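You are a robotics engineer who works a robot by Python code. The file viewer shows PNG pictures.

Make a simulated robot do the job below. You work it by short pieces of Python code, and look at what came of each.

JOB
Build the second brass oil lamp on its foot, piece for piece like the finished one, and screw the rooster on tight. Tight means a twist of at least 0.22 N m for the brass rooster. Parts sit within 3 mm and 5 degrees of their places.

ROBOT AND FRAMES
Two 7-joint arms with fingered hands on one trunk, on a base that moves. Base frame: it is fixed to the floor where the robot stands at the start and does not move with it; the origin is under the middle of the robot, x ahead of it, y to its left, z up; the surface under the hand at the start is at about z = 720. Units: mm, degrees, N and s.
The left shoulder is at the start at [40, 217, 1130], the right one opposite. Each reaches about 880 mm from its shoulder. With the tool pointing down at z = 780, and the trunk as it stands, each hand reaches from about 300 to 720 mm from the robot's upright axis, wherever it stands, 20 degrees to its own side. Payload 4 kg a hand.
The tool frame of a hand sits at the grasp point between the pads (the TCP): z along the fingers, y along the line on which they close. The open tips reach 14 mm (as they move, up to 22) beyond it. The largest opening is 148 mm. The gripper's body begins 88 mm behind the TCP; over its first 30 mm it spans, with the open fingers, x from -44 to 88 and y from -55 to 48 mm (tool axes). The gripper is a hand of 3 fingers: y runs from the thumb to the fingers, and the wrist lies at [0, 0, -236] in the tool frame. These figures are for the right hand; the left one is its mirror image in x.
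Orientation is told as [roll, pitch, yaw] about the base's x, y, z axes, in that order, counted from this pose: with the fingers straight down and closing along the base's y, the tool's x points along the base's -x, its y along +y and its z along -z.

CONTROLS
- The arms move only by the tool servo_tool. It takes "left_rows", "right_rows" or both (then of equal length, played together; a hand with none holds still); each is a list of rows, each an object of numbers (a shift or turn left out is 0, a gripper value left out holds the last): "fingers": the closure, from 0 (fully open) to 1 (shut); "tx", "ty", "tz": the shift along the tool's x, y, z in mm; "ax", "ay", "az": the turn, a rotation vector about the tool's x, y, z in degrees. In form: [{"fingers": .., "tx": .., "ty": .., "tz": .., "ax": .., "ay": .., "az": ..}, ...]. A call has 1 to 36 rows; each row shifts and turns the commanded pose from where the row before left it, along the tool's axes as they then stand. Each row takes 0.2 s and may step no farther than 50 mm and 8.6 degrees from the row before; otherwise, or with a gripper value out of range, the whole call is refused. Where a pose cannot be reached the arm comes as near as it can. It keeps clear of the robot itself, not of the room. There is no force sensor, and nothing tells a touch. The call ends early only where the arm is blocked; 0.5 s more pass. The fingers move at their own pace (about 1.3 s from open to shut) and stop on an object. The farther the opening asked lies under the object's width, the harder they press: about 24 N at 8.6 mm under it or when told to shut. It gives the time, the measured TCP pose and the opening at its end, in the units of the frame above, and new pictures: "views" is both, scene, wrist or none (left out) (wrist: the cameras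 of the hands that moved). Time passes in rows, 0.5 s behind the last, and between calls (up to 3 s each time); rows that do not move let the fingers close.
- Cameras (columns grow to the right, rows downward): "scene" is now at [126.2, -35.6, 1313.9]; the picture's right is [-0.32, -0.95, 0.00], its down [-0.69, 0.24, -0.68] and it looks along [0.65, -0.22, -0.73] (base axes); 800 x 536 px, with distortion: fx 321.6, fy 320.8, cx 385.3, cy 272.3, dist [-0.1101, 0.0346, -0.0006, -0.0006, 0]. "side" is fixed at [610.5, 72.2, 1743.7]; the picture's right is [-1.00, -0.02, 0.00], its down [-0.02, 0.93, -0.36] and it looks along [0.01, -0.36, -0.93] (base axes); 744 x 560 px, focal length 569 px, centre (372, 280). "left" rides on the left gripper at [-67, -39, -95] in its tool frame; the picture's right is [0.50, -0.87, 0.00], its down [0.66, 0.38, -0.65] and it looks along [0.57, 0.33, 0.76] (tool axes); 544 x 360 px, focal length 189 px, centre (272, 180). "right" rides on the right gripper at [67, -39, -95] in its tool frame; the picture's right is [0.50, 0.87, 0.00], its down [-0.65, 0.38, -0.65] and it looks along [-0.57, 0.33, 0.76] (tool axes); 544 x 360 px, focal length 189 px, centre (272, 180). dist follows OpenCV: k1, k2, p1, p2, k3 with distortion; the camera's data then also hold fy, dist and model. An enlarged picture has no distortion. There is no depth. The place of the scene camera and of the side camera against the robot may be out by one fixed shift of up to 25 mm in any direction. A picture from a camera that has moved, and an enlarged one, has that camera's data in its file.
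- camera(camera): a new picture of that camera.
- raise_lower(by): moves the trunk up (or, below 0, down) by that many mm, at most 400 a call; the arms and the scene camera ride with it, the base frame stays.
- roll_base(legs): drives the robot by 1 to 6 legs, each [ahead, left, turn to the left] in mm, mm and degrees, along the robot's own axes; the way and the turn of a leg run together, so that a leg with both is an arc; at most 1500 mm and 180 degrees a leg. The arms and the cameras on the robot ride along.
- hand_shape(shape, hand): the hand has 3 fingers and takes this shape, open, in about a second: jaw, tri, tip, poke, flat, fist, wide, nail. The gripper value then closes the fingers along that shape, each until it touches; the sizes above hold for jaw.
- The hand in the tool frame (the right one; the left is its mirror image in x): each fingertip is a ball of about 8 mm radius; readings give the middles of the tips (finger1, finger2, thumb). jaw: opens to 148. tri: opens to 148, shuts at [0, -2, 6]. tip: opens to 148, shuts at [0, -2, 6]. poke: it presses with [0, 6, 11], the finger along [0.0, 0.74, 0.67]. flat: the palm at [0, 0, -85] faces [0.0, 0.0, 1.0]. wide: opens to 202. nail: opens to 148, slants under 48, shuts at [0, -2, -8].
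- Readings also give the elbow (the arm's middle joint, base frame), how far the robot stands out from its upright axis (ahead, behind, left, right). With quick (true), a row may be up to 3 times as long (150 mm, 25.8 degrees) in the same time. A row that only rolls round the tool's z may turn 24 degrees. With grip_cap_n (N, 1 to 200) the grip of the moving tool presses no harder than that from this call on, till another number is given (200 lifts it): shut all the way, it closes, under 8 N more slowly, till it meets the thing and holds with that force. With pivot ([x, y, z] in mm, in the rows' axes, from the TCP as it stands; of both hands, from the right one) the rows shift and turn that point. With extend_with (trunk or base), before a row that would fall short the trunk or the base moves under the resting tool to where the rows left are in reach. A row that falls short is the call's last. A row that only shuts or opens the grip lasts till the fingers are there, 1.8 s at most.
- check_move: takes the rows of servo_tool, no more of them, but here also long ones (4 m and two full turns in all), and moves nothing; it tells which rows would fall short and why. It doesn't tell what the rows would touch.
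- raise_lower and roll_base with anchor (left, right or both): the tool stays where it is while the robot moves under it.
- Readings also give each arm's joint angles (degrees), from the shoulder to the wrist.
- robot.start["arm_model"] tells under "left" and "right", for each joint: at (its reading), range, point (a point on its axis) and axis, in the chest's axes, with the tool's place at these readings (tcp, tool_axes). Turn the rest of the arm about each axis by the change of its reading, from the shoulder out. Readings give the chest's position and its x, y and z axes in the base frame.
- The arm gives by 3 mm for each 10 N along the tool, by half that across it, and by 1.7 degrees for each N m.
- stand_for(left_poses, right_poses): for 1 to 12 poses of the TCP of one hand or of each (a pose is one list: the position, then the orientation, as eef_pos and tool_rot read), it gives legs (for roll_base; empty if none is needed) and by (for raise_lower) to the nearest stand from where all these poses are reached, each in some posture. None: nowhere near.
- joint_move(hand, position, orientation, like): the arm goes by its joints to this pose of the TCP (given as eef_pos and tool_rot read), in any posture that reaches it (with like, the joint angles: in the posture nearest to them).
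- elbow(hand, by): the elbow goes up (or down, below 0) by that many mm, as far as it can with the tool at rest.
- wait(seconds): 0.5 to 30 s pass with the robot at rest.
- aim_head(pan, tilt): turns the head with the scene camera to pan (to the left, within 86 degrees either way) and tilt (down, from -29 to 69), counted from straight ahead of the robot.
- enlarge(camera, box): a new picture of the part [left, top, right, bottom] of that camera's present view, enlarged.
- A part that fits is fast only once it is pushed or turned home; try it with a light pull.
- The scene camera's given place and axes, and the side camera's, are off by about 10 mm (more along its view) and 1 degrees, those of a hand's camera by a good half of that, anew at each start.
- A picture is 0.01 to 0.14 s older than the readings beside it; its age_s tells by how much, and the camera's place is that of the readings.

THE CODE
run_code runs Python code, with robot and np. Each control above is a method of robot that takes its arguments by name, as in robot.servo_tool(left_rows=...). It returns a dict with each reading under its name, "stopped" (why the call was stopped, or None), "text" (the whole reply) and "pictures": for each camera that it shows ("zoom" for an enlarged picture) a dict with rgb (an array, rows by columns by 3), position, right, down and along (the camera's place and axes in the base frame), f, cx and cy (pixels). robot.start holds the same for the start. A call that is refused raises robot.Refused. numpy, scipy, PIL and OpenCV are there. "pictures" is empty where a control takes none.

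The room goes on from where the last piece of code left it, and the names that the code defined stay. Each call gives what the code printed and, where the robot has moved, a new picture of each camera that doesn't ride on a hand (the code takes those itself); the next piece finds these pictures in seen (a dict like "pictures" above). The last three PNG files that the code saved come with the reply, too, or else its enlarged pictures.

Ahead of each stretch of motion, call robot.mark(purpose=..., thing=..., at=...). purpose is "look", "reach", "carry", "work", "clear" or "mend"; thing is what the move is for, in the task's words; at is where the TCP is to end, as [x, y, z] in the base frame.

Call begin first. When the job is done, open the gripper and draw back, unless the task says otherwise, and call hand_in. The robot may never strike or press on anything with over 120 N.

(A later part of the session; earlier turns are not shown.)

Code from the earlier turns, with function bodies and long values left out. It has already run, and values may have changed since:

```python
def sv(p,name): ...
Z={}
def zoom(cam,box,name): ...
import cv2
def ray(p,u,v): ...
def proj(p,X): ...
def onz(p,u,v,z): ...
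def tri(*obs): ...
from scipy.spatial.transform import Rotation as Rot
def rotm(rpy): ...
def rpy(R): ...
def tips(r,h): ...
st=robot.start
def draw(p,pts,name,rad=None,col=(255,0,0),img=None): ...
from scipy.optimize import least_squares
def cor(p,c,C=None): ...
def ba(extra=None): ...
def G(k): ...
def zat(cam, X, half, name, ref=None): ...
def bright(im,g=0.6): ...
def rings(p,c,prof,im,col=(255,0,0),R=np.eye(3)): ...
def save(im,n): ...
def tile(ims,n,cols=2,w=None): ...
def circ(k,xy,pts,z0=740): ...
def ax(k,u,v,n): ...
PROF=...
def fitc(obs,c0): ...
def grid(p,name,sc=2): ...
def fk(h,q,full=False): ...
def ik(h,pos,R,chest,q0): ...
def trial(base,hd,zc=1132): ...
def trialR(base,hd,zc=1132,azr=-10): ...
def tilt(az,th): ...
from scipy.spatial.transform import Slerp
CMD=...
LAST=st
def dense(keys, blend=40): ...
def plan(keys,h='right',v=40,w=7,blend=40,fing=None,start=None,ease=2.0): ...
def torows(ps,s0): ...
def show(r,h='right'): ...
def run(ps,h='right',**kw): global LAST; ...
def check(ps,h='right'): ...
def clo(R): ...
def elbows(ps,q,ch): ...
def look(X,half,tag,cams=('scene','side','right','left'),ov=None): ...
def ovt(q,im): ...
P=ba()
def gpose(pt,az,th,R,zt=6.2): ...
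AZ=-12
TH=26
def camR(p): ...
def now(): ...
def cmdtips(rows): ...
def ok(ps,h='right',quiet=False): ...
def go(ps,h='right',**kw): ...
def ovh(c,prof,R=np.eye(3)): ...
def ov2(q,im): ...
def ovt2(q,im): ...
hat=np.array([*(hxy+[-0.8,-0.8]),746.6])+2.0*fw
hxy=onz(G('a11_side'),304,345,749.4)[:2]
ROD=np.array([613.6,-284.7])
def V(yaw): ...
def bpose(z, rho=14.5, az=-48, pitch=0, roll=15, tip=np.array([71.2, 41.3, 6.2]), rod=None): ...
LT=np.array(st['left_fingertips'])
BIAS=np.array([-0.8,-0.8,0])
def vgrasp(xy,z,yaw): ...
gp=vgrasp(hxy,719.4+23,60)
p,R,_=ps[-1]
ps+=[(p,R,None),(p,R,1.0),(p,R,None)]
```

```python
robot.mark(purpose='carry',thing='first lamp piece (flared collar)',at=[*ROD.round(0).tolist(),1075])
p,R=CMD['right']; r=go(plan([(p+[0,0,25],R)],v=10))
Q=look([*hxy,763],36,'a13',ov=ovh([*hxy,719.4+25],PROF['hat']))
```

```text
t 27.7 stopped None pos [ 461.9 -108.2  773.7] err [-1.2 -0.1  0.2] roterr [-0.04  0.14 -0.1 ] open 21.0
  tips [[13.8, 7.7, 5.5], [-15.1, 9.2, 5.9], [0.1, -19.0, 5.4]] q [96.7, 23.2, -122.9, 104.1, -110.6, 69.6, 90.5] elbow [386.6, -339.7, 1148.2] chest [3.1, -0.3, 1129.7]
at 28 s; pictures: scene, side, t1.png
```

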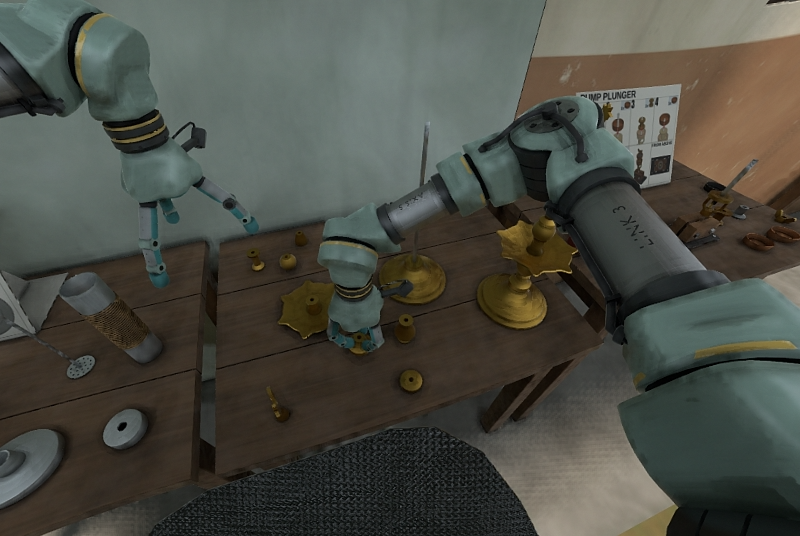

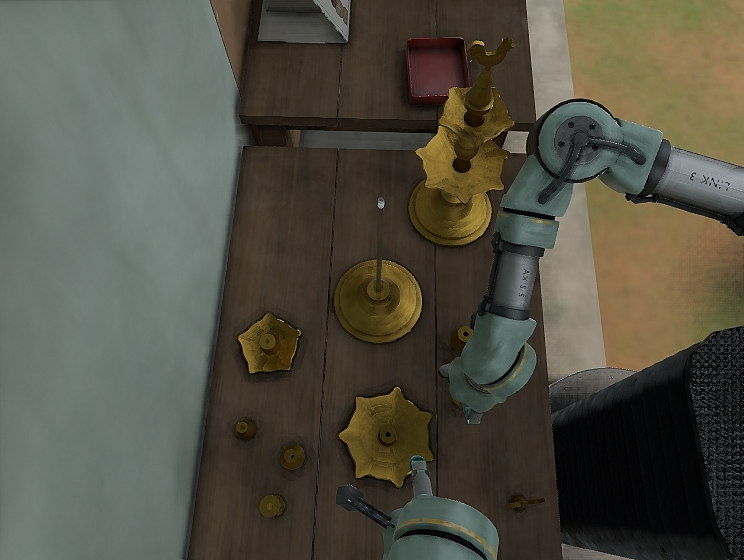

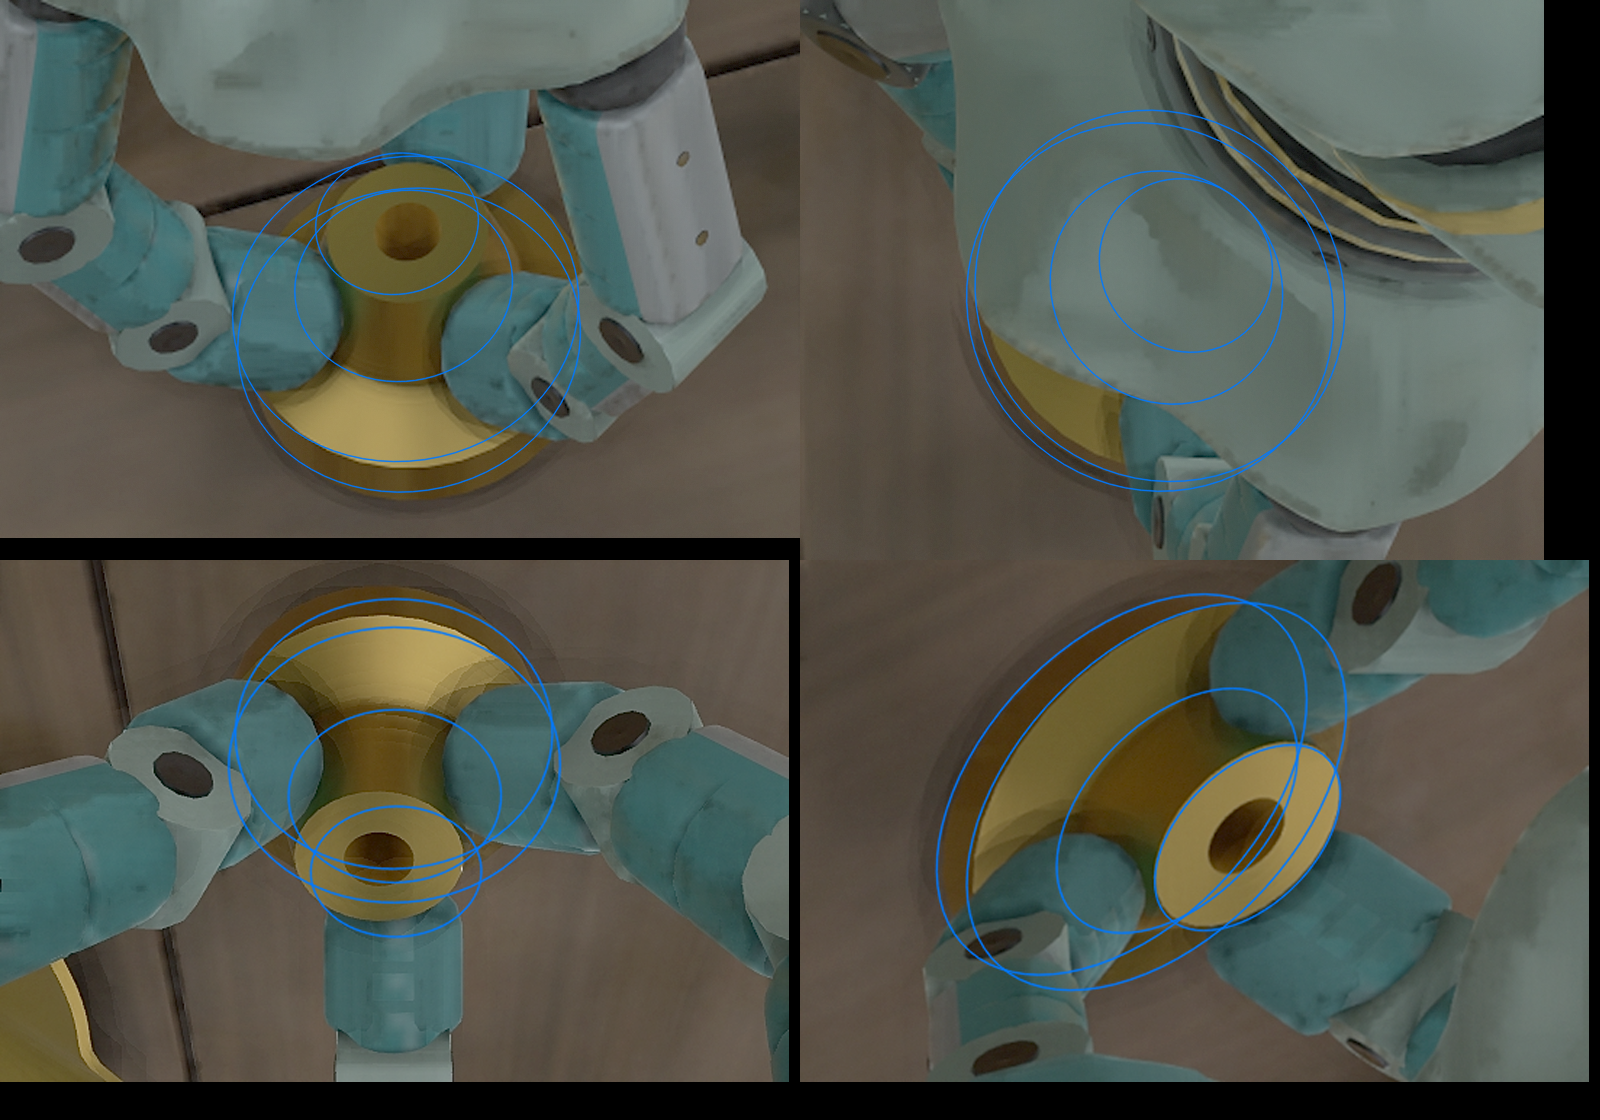

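```python
def pad(ps,h,n0,N):
    s=(CMD[h][0],CMD[h][1],None); e=(ps[-1][0],ps[-1][1],None) if ps else s
    return ([s]*n0+list(ps)+[e]*N)[:N]
def both(pr_,pl_,r0=0,l0=0,dry=False,**kw):
    global LAST
    N=max(r0+len(pr_),l0+len(pl_)); a=pad(pr_,'right',r0,N); b=pad(pl_,'left',l0,N)
    idx=np.arange(N) if N<=36 else np.linspace(0,N-1,36).astype(int)
    t=robot.check_move(right_rows=torows([a[i] for i in idx],CMD['right']),left_rows=torows([b[i] for i in idx],CMD['left']))['text']
    print(N,'rows:',t.split('\n')[0] if t.startswith('every') else t)
    if dry or not t.startswith('every row'): return None
    for i in range(0,N,36):
        r=robot.servo_tool(right_rows=torows(a[i:i+36],CMD['right']),left_rows=torows(b[i:i+36],CMD['left']),**kw); LAST=r
        for h,x in (('right',a),('left',b)):
            e=x[min(i+36,N)-1]; CMD[h]=[e[0],e[1]]; show(r,h)
        if r['stopped'] or 'out of reach' in r['text']: print(r['text']); break
    return r
def viaw(a,b,t,off=(0,0,0)):
    # pose between a and b with the wrist on the straight line
    R=Slerp([0,1],Rot.from_matrix([a[1],b[1]]))(t).as_matrix(); w=(1-t)*(a[0]-236*a[1][:,2])+t*(b[0]-236*b[1][:,2])
    return w+236*R[:,2]+np.array(off,float),R
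CMD['left'][0]=np.array([566.4,103.6,1005.5])
pA=plan([(np.array([480,-135,900.]),V(52)),(np.array([545,-205,1150.]),V(22)),(np.array([*ROD,1146.])+BIAS,V(10))],v=[35,42,25],blend=[0,60,45,0])
bq=bpose(1050,rho=32); bq0=bpose(1050,rho=90)
pB=plan([viaw(CMD['left'],bq0,.33),viaw(CMD['left'],bq0,.67),bq0,bq],h='left',v=[40,40,40,25],w=8,blend=60)
print(len(pA),len(pB))
def seg(p,R):  # rough capsules of a hand
    return [(p+R@[0,0,-100],50),(p+R@[0,0,-170],50),(p+R@[0,0,-236],62),(p,60)]
l0=8
a=pad(pA,'right',0,l0+len(pB)); b=pad(pB,'left',l0,l0+len(pB))
print([int(min(np.linalg.norm(x-y)-r1-r2 for x,r1 in seg(*u[:2]) for y,r2 in seg(*w[:2])[:3]+[(w[0]+w[1]@t,10) for t in LT])) for u,w in zip(a,b)])
both(pA,pB,l0=l0,dry=True)
```

```text
16 18
[95, 102, 112, 117, 120, 121, 122, 131, 141, 144, 149, 142, 133, 125, 117, 103, 89, 79, 74, 74, 78, 77, 56, 41, 33, 31]
26 rows: every row is in reach
at 28 s; pictures: scene, side
```

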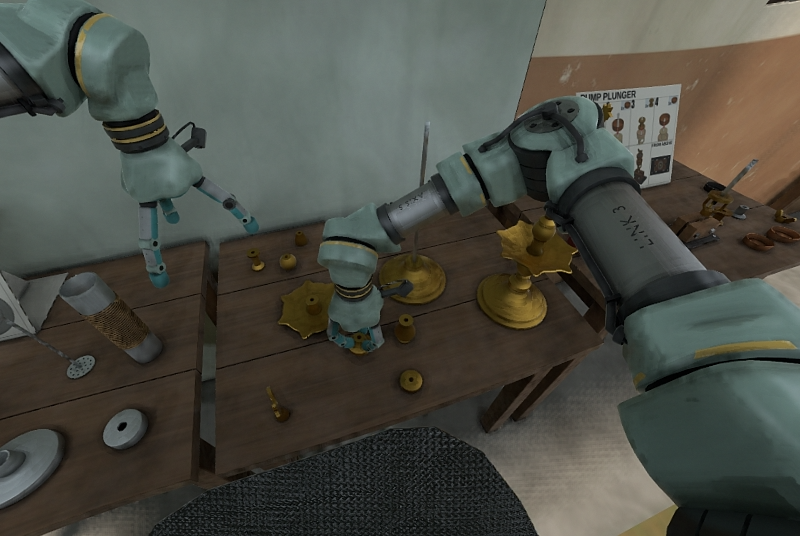

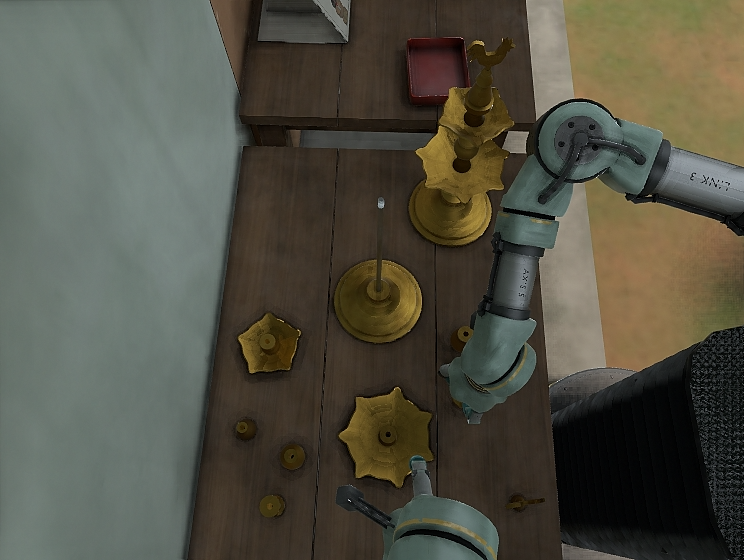

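```python
r=both(pA,pB,l0=l0)
RT=np.array([*ROD,1101.])
def ov3(q,im):
    rings(q,[*ROD,1116.8],PROF['hat'],im,(0,120,255)); rings(q,RT,[(0,3),(-1.5,4),(-40,4)],im,(255,0,0))
Q=look(RT+[0,0,10],45,'b1',ov=ov3)
```

```text
26 rows: every row is in reach
t 34.2 stopped None pos [ 613.4 -287.5 1146.5] err [ 0.6 -2.   0.5] roterr [-0.03  0.2  -0.1 ] open 21.0
  tips [[14.2, 8.0, 4.8], [-15.7, 9.2, 6.2], [0.1, -19.0, 5.4]] q [124.1, 20.7, -125.5, 40.4, -98.2, 126.1, 48.6] elbow [339.2, -320.8, 1310.2] chest [3.4, -0.6, 1131.3]
t 34.2 stopped None pos [ 658.4 -197.4 1070.2] err [ 1.4 -0.4 -1.3] roterr [ 0.41 -0.17  0.15] open 147.7
  tips [[-71.1, 41.5, 5.9], [71.2, 41.3, 6.3], [-0.4, -82.5, 6.1]] q [50.1, -8.3, -36.1, 85.3, -164.9, 44.7, 4.4] elbow [331.9, 147.1, 920.1] chest [3.4, -0.6, 1131.3]
at 34 s; pictures: scene, side, t1.png
```

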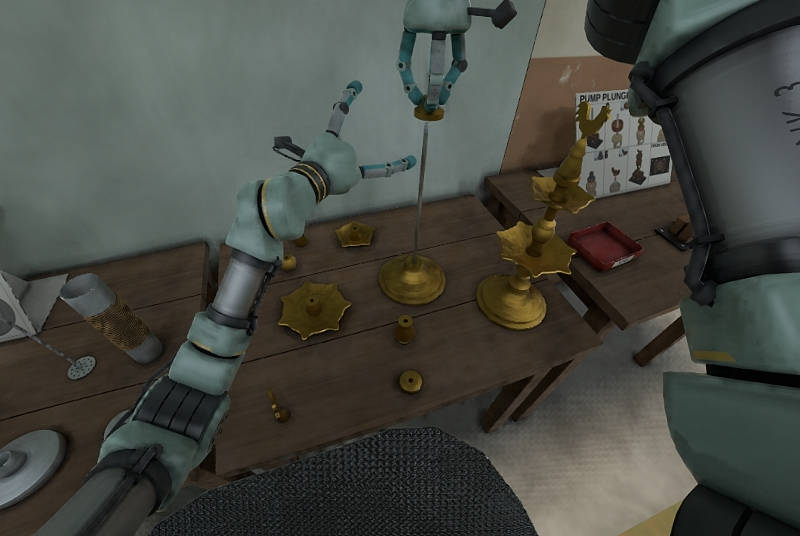

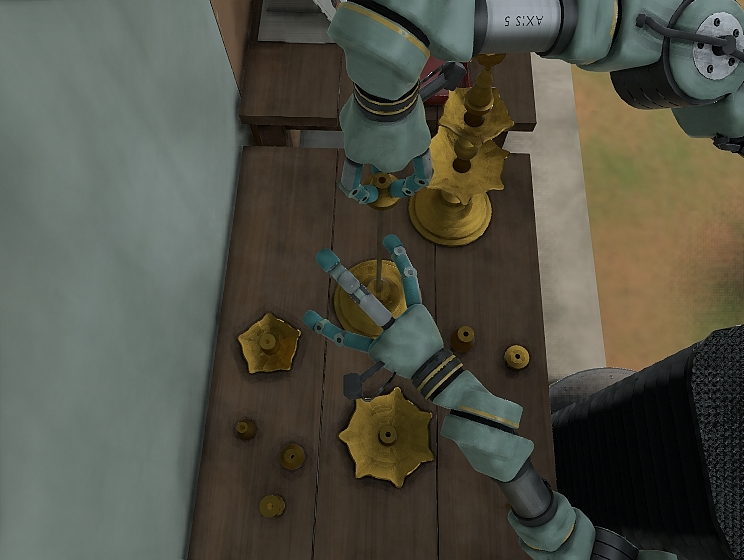

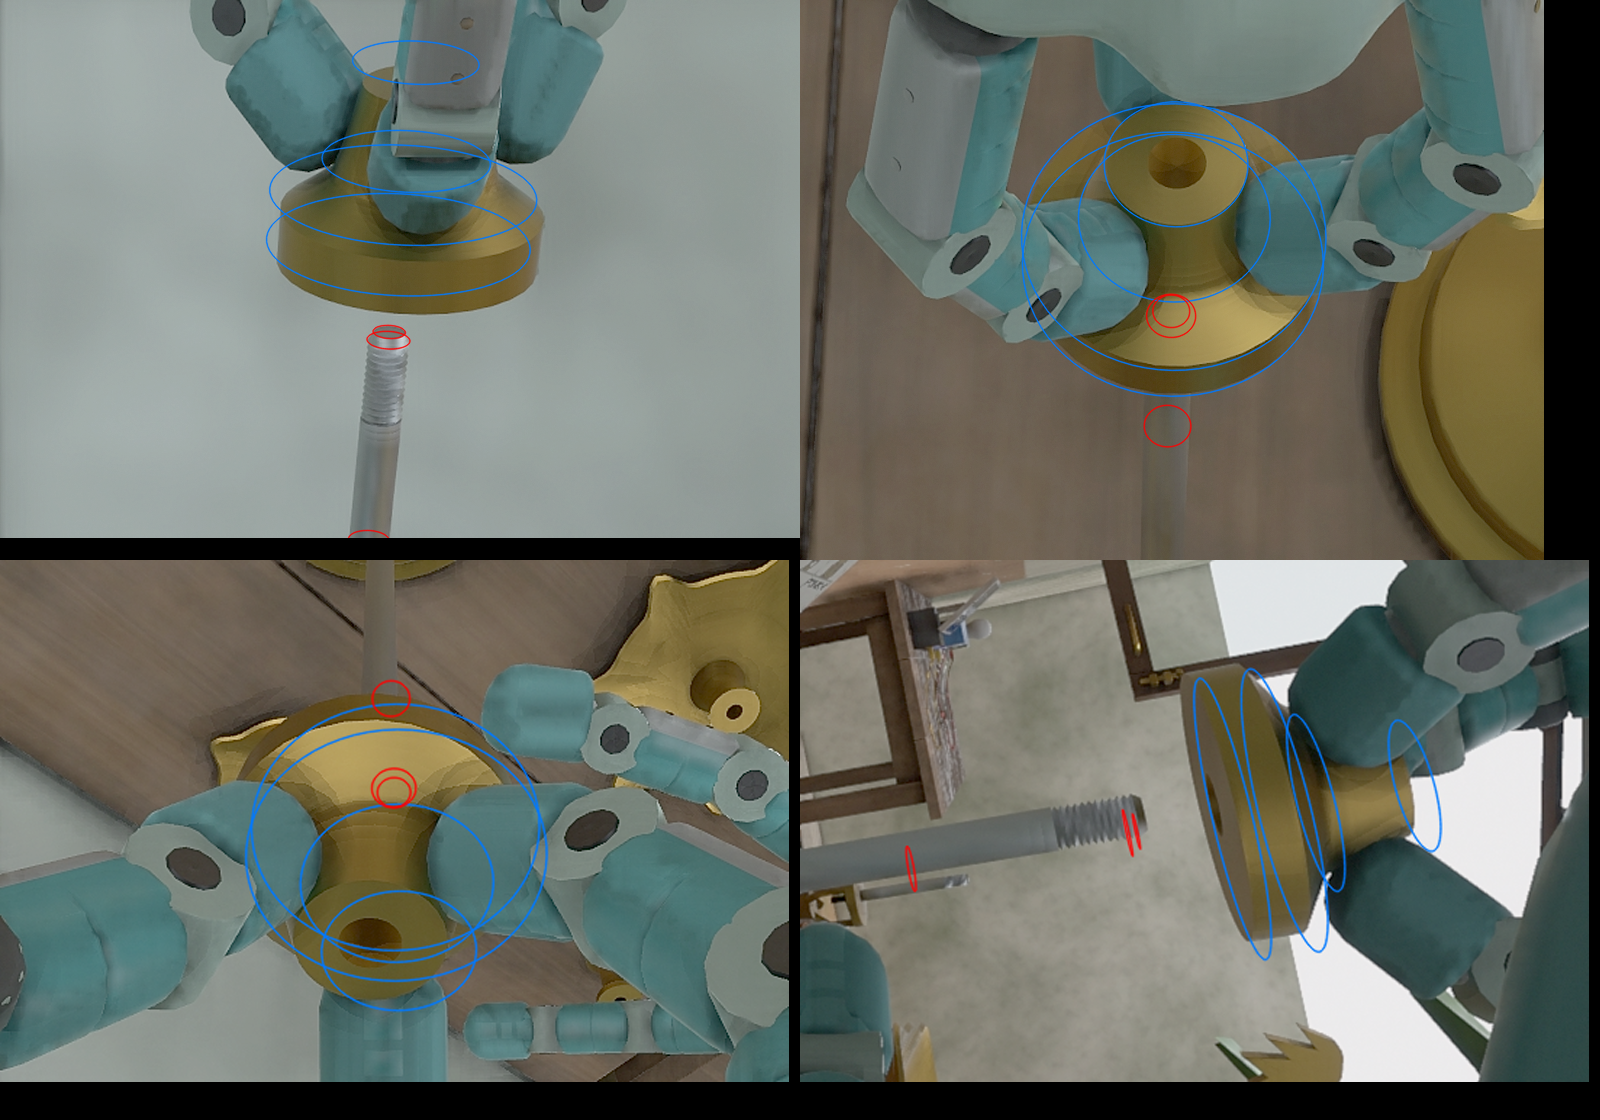

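```python
def pair(X,half,tag,cams=('scene','left'),ov=None):
    ims=[]
    for c in cams:
        q=zat(c,X,half,tag+'_'+c); im=bright(q['rgb'])
        if ov: ov(q,im)
        if im.shape[1]<700: im=cv2.resize(im,None,fx=1.45,fy=1.45,interpolation=cv2.INTER_CUBIC)
        ims.append(im)
    tile(ims,'t1.png')
pair(RT+[0,0,12],30,'b2')
```

```text
at 34 s; pictures: t1.png
```

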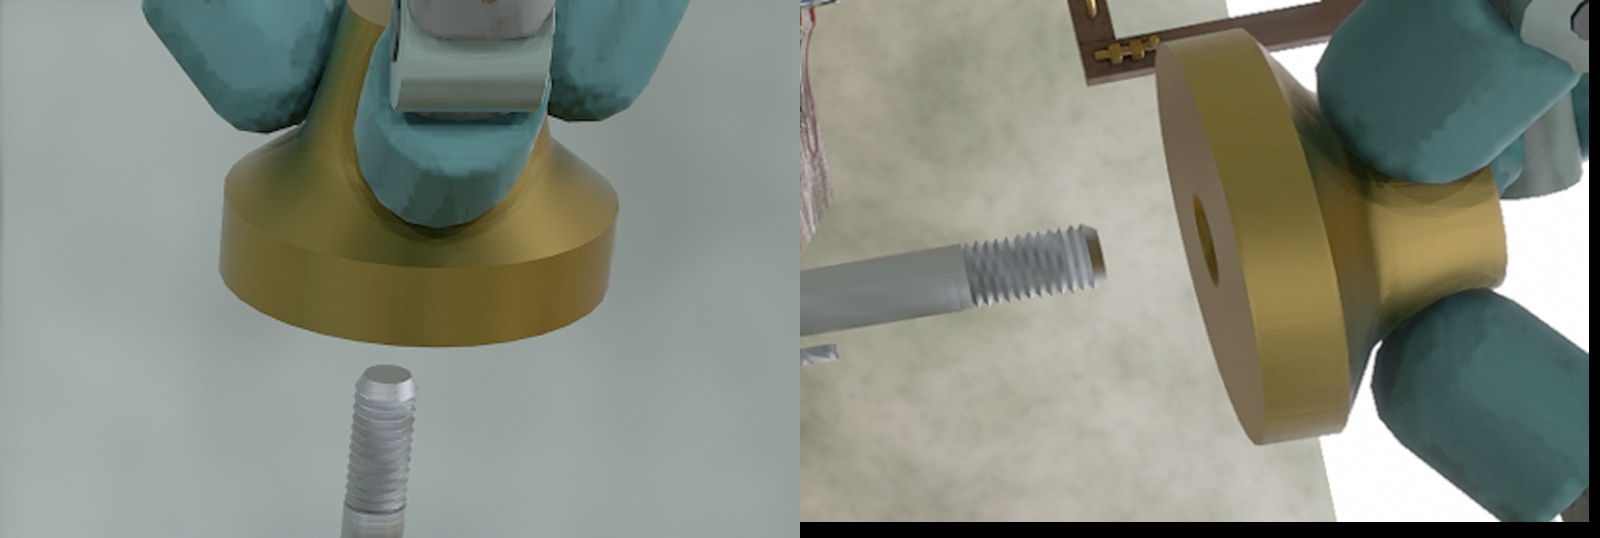

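```python
def T1(u,v): return (u-800)/1.45,v/1.45      # right half of a two-picture tile, hand camera
def snap(k,u,v,X=None):
    q=dict(G(k)); X=RT if X is None else X; o,d=ray(q,u,v); w=X-o; q['position']=o+(w-d*(w@d)); return q
def fitp(obs,c0,tp=2.0):
    # obs: (camera, u, v, z, r); r=0 is a centre. returns bottom centre and tilt vector (deg about x,y)
    a=np.linspace(0,2*np.pi,721)
    def f(x):
        Rm=Rot.from_rotvec(np.radians([x[3],x[4],0])).as_matrix(); out=[]
        for q,u,v,z,r in obs:
            s=((x[:3]-q['position'])@q['along'])/q['f']
            if r==0: out+=list((proj(q,x[:3]+Rm@[0,0,z])[0]-[u,v])*s/0.12)
            else:
                uv=proj(q,x[:3]+np.stack([r*np.cos(a),r*np.sin(a),z+0*a],1)@Rm.T); i=np.argmin(((uv-[u,v])**2).sum(1)[:-1]); t=uv[i+1]-uv[i-1 if i else -2]; t/=np.linalg.norm(t)
                e=np.array([u,v])-uv[i]; out.append((t[0]*e[1]-t[1]*e[0])*s/0.2)
        return np.array(out+[x[3]/tp,x[4]/tp])
    s=least_squares(f,[*c0,0,0],diff_step=None,x_scale=1); sd=np.sqrt(np.diag(np.linalg.pinv(s.jac.T@s.jac)))
    print('bottom - rod tip',(s.x[:3]-RT).round(2),'tilt',s.x[3:].round(2),'sd',sd.round(2),'res',s.fun.round(1)); return s.x
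qs=snap('b2_scene',388,374); ql=snap('b2_left',*T1(1097,256))
x=fitp([(qs,220,266,0,24),(qs,609,285,0,24),(qs,430,347,0,24),(qs,300,328,0,24),(qs,550,331,0,24),(qs,225,185,9,24),(qs,619,207,9,24),(qs,430,268,9,24),
 (ql,*T1(1206,240),0,0),(ql,*T1(1160,45),0,24),(ql,*T1(1262,444),0,24),(ql,*T1(1176,210),0,24),(ql,*T1(1246,245),0,24)],RT+[0,0,12])
im=bright(Z['b2_scene']['rgb']); Rm=Rot.from_rotvec(np.radians([x[3],x[4],0])).as_matrix(); rings(qs,x[:3],PROF['hat']+[(0,4.5)],im,R=Rm); rings(qs,RT,[(0,3),(-15,4)],im,(0,120,255))
im2=bright(Z['b2_left']['rgb']); rings(ql,x[:3],PROF['hat']+[(0,4.5)],im2,R=Rm); rings(ql,RT,[(0,3),(-15,4),(-30,4)],im2,(0,120,255))
# where the left fingertip is against the rod
q=zat('side',tips(LAST,'left')[1],50,'b3_side'); im3=bright(q['rgb']); draw(q,tips(LAST,'left'),None,8,img=im3); rings(q,RT,[(-51,4)],im3,(0,120,255))
q=zat('scene',tips(LAST,'left')[1],50,'b3_scene'); im4=bright(q['rgb']); draw(q,tips(LAST,'left'),None,8,img=im4); rings(q,RT,[(-51,4)],im4,(0,120,255))
tile([im,cv2.resize(im2,None,fx=1.45,fy=1.45),im3,im4],'t1.png')
```

```text
bottom - rod tip [-0.44 -1.76 12.76] tilt [ 0.53 -0.67] sd [0.1  0.11 0.07 0.27 0.26] res [-1.1 -0.4 -0.6  0.8 -1.  -0.8 -1.3 -0.3  1.7 -1.3  0.3  1.2  0.7 -1.5
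  0.3 -0.3]
at 34 s; pictures: t1.png
```

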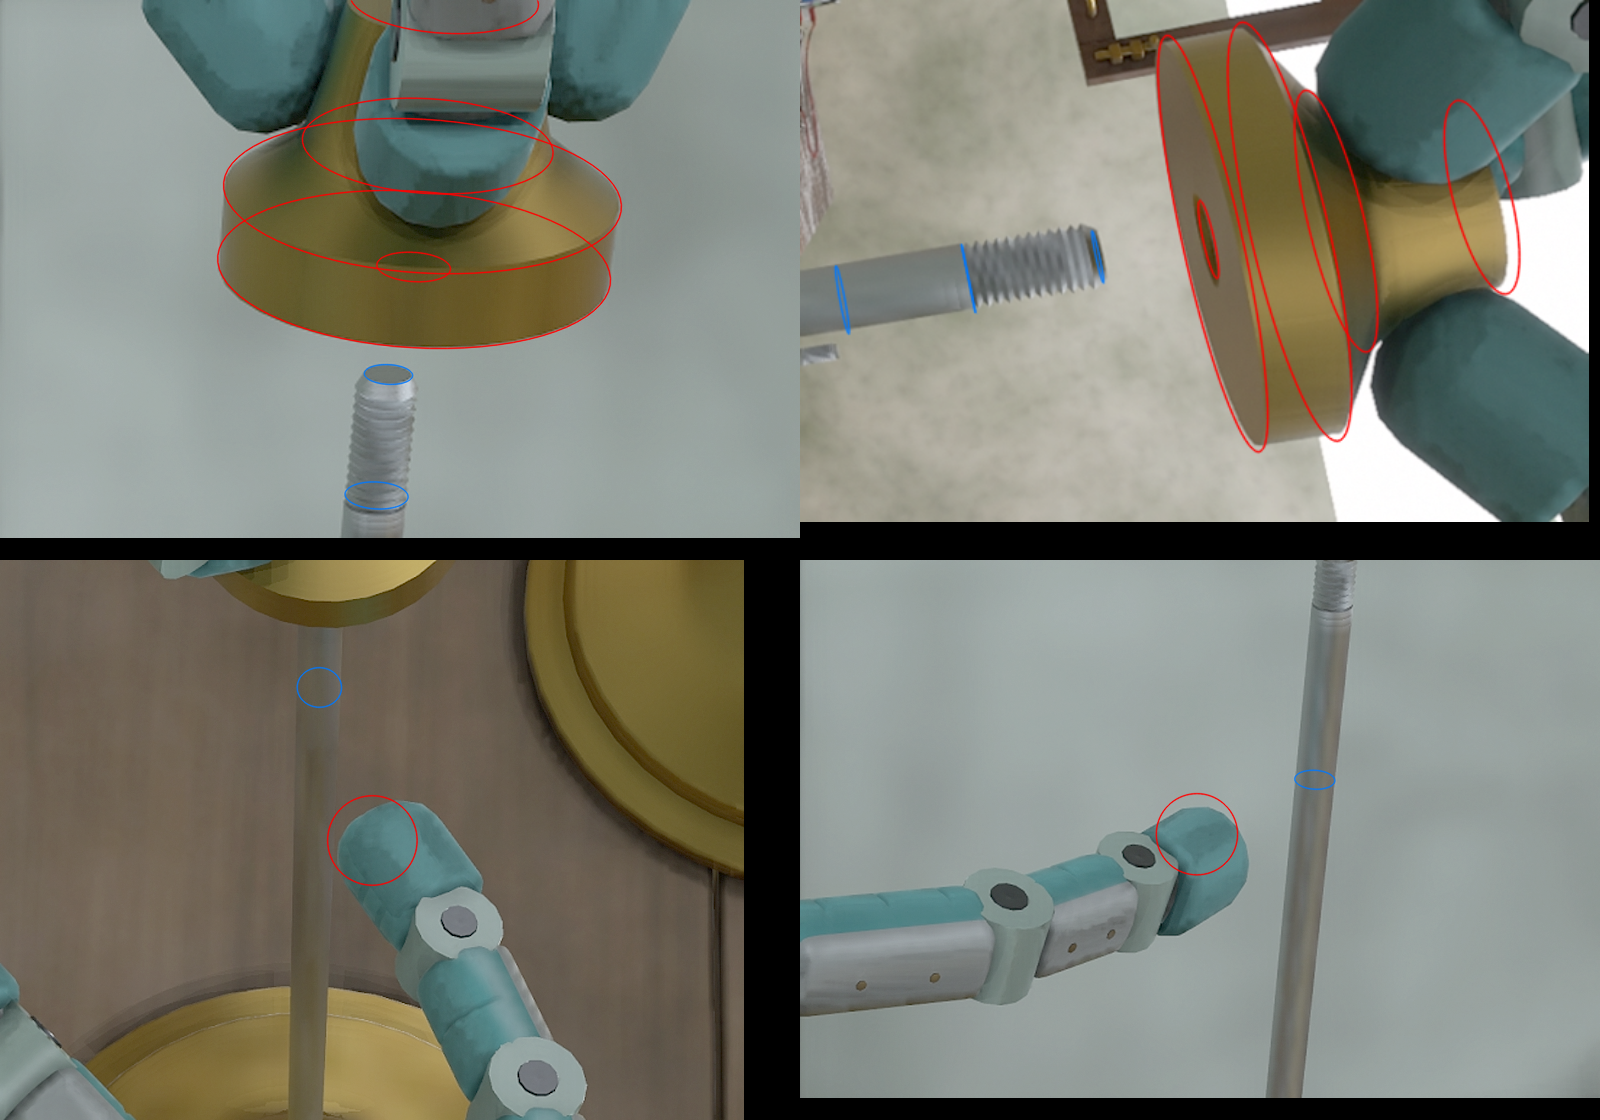

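```python
tb=tri((G('b3_side'),385,290),(G('b3_scene'),405,290)); print(tb)
BOFF=tb[0]-(CMD['left'][0]+CMD['left'][1]@LT[1]); print('left tip seen minus commanded',BOFF.round(1))
def bp(z,rho=15.5,**kw):
    p,B=bpose(z,rho=rho,**kw); return p-BOFF,B
p,R=CMD['right']
pA=plan([(p+[0.45,1.75,-9],R)],v=4,ease=1)
pB=plan([bp(1047)],h='left',v=6,ease=1)
r=both(pA,pB)
pair(RT+[0,0,6],30,'b4')
```

```text
(array([ 601.2, -255.4, 1045.6]), [0.8, 0.8])
left tip seen minus commanded [-1.  -0.5 -4.4]
4 rows: every row is in reach
t 36.3 stopped None pos [ 612.7 -284.6 1136.4] err [-0.6 -0.9 -0.6] roterr [-0.03  0.2  -0.1 ] open 21.0
  tips [[14.2, 8.0, 4.8], [-15.4, 7.8, 6.0], [0.1, -19.0, 5.4]] q [123.5, 21.6, -124.4, 42.8, -98.1, 124.1, 51.4] elbow [342.0, -326.9, 1309.0] chest [3.4, -0.6, 1131.3]
t 36.3 stopped None pos [ 663.  -210.5 1071.1] err [-0.9  1.5 -1.8] roterr [ 0.41 -0.17  0.15] open 147.7
  tips [[-71.1, 41.5, 5.9], [71.2, 41.3, 6.3], [-0.4, -82.5, 6.1]] q [51.3, -10.3, -36.0, 82.0, -164.9, 43.2, 4.2] elbow [333.1, 134.4, 926.9] chest [3.4, -0.6, 1131.3]
at 36 s; pictures: scene, side, t1.png
```

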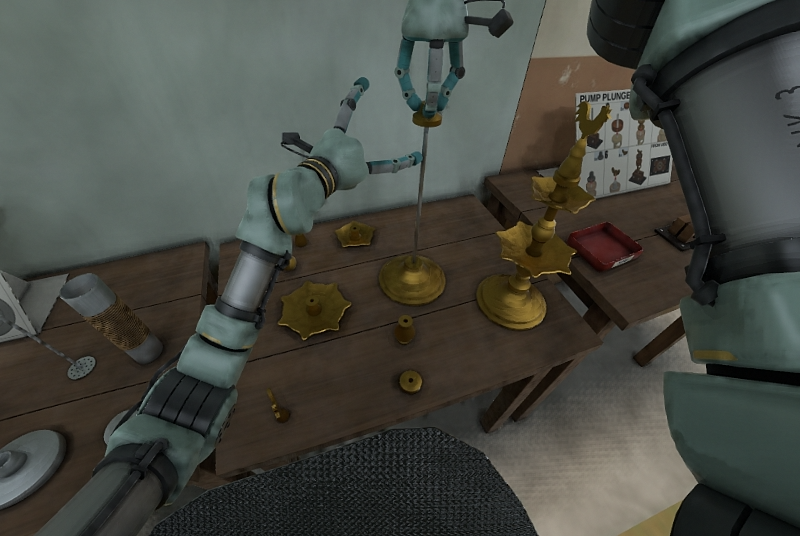

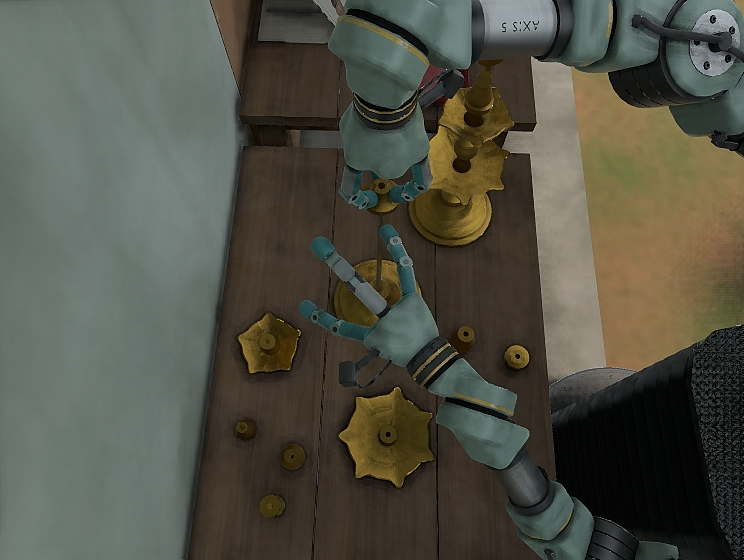

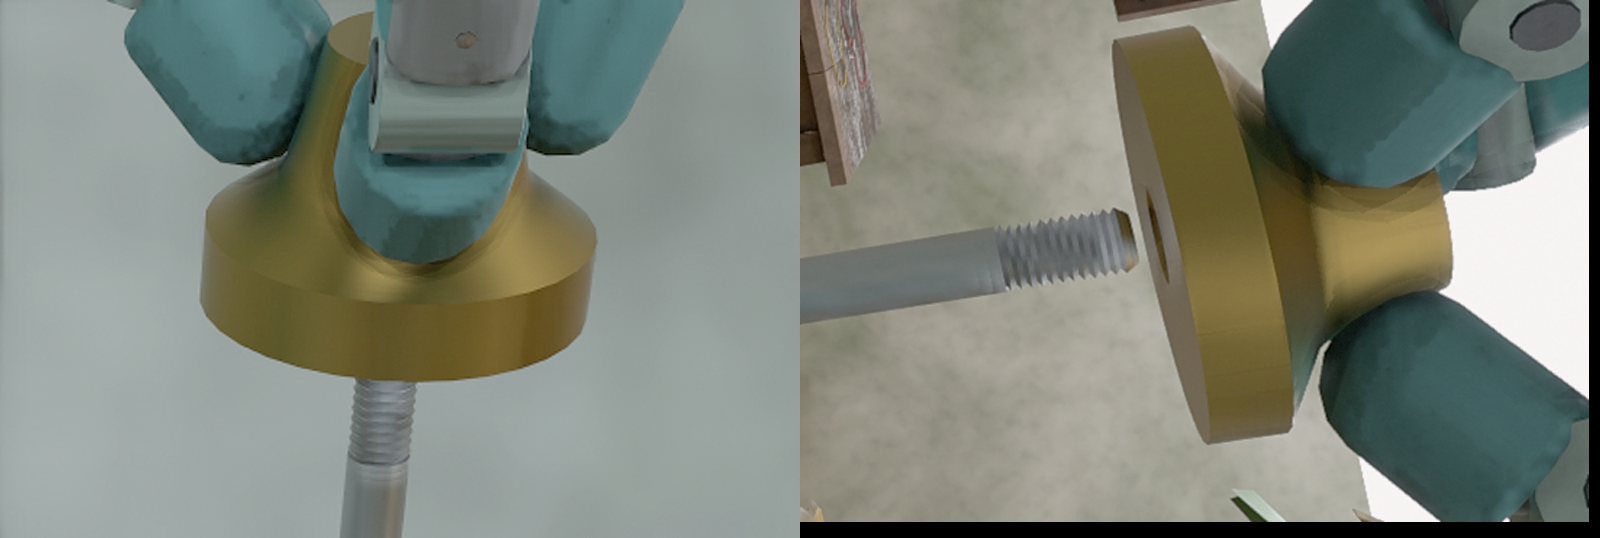

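```python
p,R=CMD['right']
r=go(plan([(p+[0,0.15,-8],R),(p+[0,0.2,-45],R)],v=[3,9],ease=1,blend=0))
pair(RT+[0,0,-35],55,'b5')
```

```text
t 38.3 stopped None pos [ 611.9 -284.1 1091.6] err [-1.4 -0.6 -0.4] roterr [-0.02  0.1  -0.1 ] open 21.2
  tips [[13.9, 7.7, 5.1], [-15.4, 7.8, 6.0], [0.1, -19.0, 5.4]] q [120.8, 26.1, -120.8, 52.7, -98.0, 116.3, 61.6] elbow [342.3, -353.3, 1287.9] chest [3.8, -0.8, 1131.3]
at 38 s; pictures: scene, side, t1.png
```

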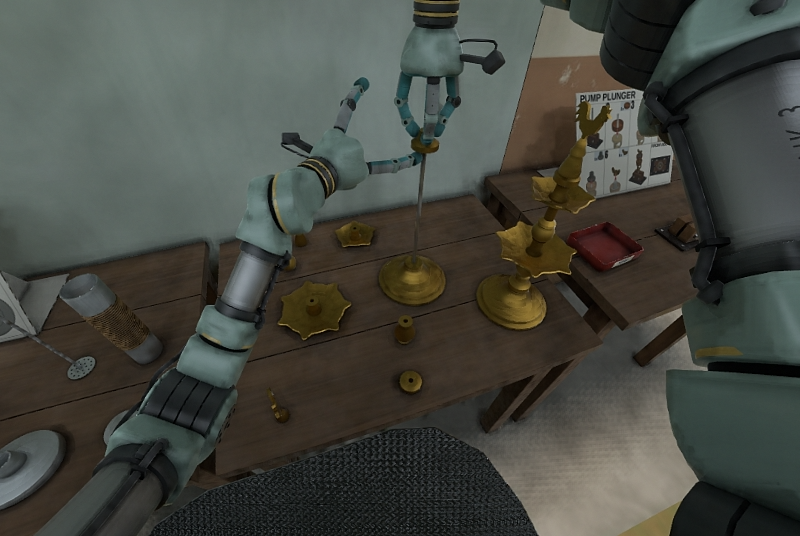

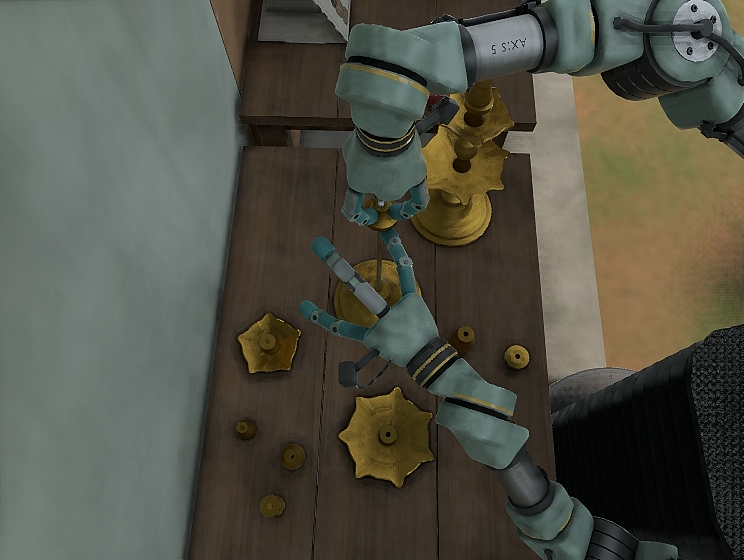

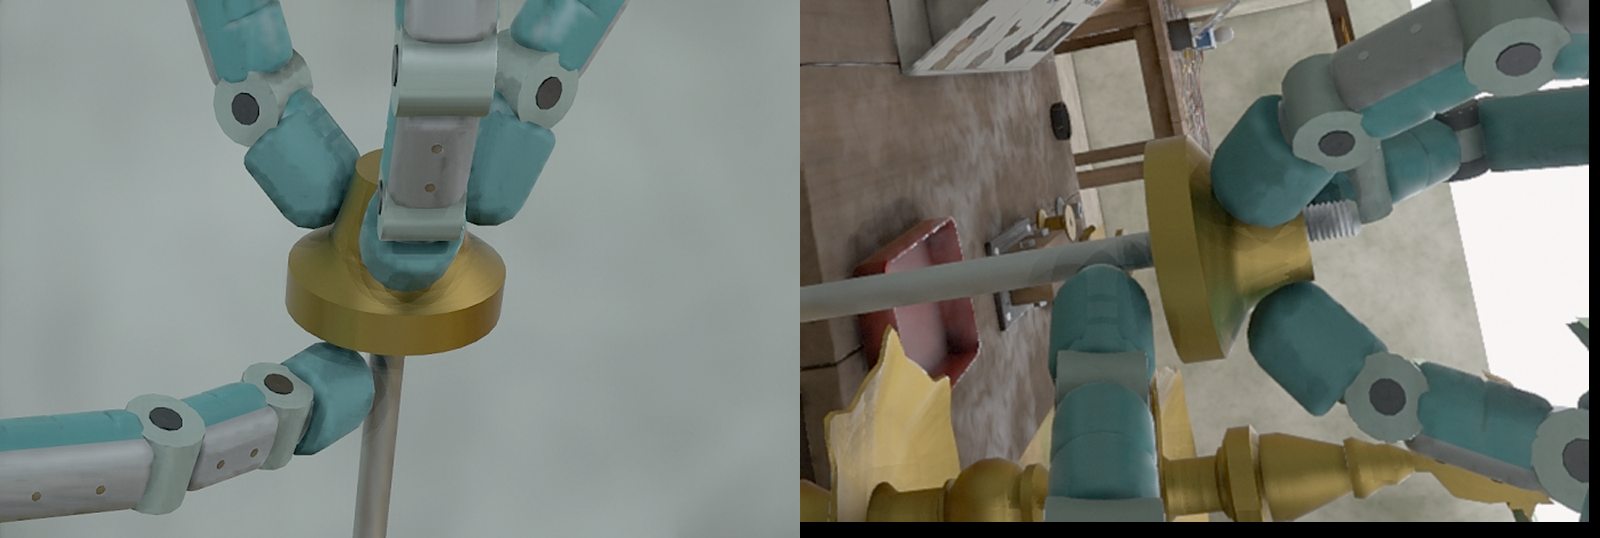

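```python
robot.mark(purpose='carry',thing='first lamp piece (flared collar)',at=bp(792,pitch=10)[0].round(0).tolist())
p,R=CMD['right']
pA=[(p,R,clo(30)),(p,R,None)]+plan([(p+[0,0,42],R)],v=14)
pB=plan([bp(1047-85*k,pitch=10*k/3) for k in (1,2,3)],h='left',v=[22,24,20],ease=3,blend=0)
r=both(pA,pB,l0=3)
Q=look([*ROD,795],55,'b6',cams=('scene','side','left'))
```

```text
18 rows: every row is in reach
t 43.2 stopped None pos [ 612.4 -284.  1134. ] err [-0.9 -0.4  0. ] roterr [-0.03  0.2  -0.1 ] open 43.8
  tips [[25.9, 14.9, 5.7], [-25.8, 14.4, 6.2], [0.1, -30.6, 6.2]] q [123.5, 22.0, -124.0, 43.8, -98.1, 123.6, 52.3] elbow [336.8, -327.7, 1306.9] chest [3.3, -0.5, 1131.3]
t 43.2 stopped None pos [ 667.  -213.1  817.2] err [ 0.3  1.6 -1.4] roterr [ 0.09 -0.29  0.07] open 147.6
  tips [[-71.1, 41.5, 5.9], [71.2, 41.3, 6.3], [-0.4, -82.5, 6.1]] q [43.0, -7.6, -49.9, 55.4, -137.1, 12.5, -7.6] elbow [300.4, 144.7, 881.0] chest [3.3, -0.5, 1131.3]
at 43 s; pictures: scene, side, t1.png
```

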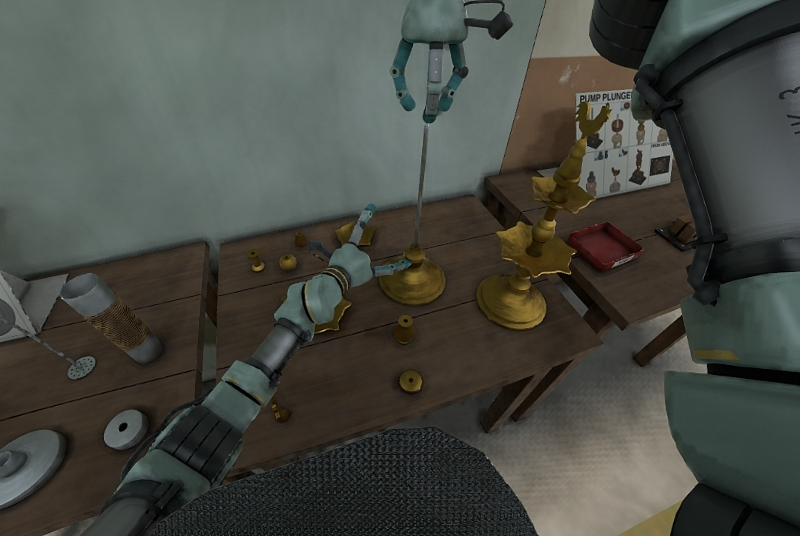

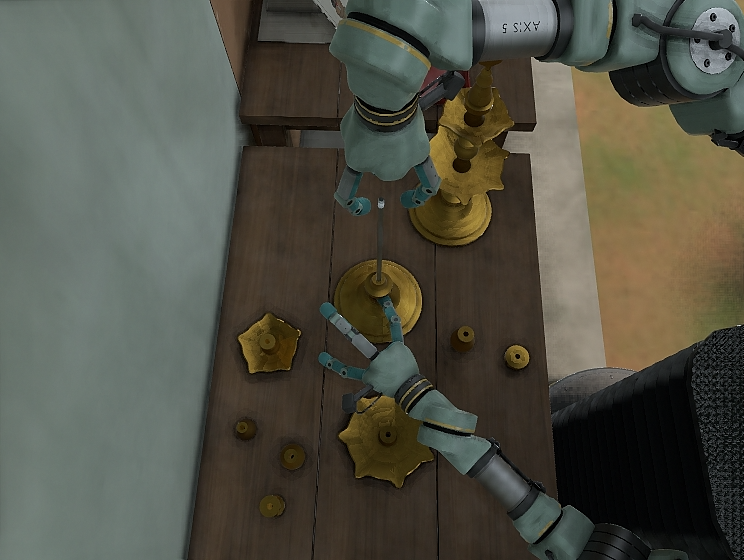

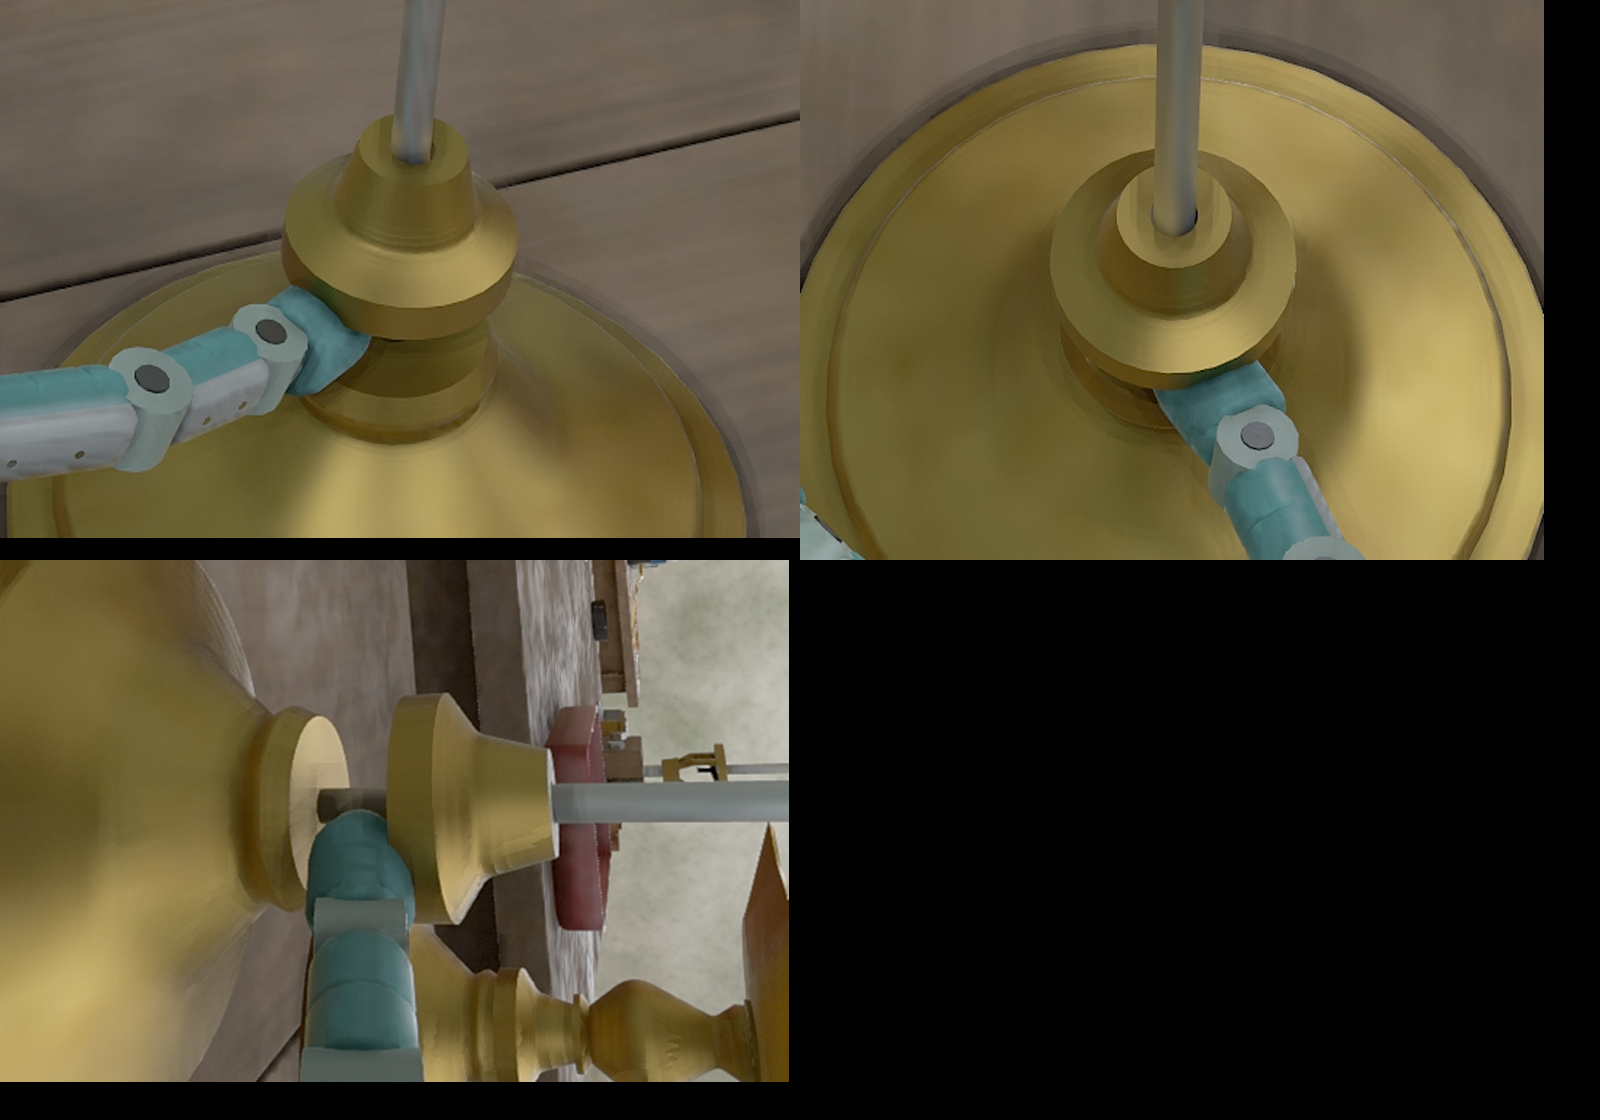

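```python
vxy=P['vase'][:2]; gp=vgrasp(vxy,719+54.5,20)
pB=plan([bp(790.5,rho=23,pitch=10),bp(785,rho=30,pitch=10),bp(782,rho=38,pitch=10),bp(800,rho=65,pitch=10),bp(860,rho=85,pitch=7)],h='left',v=[4,3.5,4,14,22],ease=1.5,blend=[0,3,3,4,15,0])
robot.mark(purpose='reach',thing='vase-shaped stem piece',at=gp[0].round(0).tolist())
pA=plan([(np.array([510,-228,1128.]),V(14)),(np.array([*gp[0][:2],880]),V(20)),(gp[0]+[0,0,30],gp[1])],v=[35,42,25],blend=[0,45,50,0],fing=clo(29))
r=both(pA,pB,r0=6)
def ov4(q,im): rings(q,[*vxy,719],PROF['vase'],im,(0,120,255)); draw(q,tips(LAST,'right'),None,8,img=im)
Q=look([*vxy,775],50,'c1',cams=('scene','side','right'),ov=ov4)
q=zat('left',[*ROD,795],50,'c1_left'); save(bright(q['rgb']),'t2.png')
```

```text
20 rows: every row is in reach
t 48.7 stopped None pos [ 461.9 -205.3  808.9] err [-0.9 -0.  -0.7] roterr [ 0.06  0.13 -0.  ] open 42.2
  tips [[25.0, 14.6, 5.0], [-25.0, 15.5, 5.7], [0.4, -28.6, 6.4]] q [96.5, 40.2, -116.2, 109.2, -115.5, 80.0, 115.7] elbow [335.7, -430.0, 1151.2] chest [3.5, -0.3, 1133.6]
t 48.7 stopped None pos [ 641.6 -146.3  884.4] err [ 0.2  2.5 -2.1] roterr [0.31 0.04 0.16] open 147.7
  tips [[-71.1, 41.5, 5.9], [72.6, 40.6, 5.9], [-0.4, -82.5, 6.1]] q [36.3, 1.4, -41.4, 82.5, -152.7, 30.4, -2.1] elbow [274.4, 207.6, 852.6] chest [3.5, -0.3, 1133.6]
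at 49 s; pictures: scene, side, t1.png, t2.png
```

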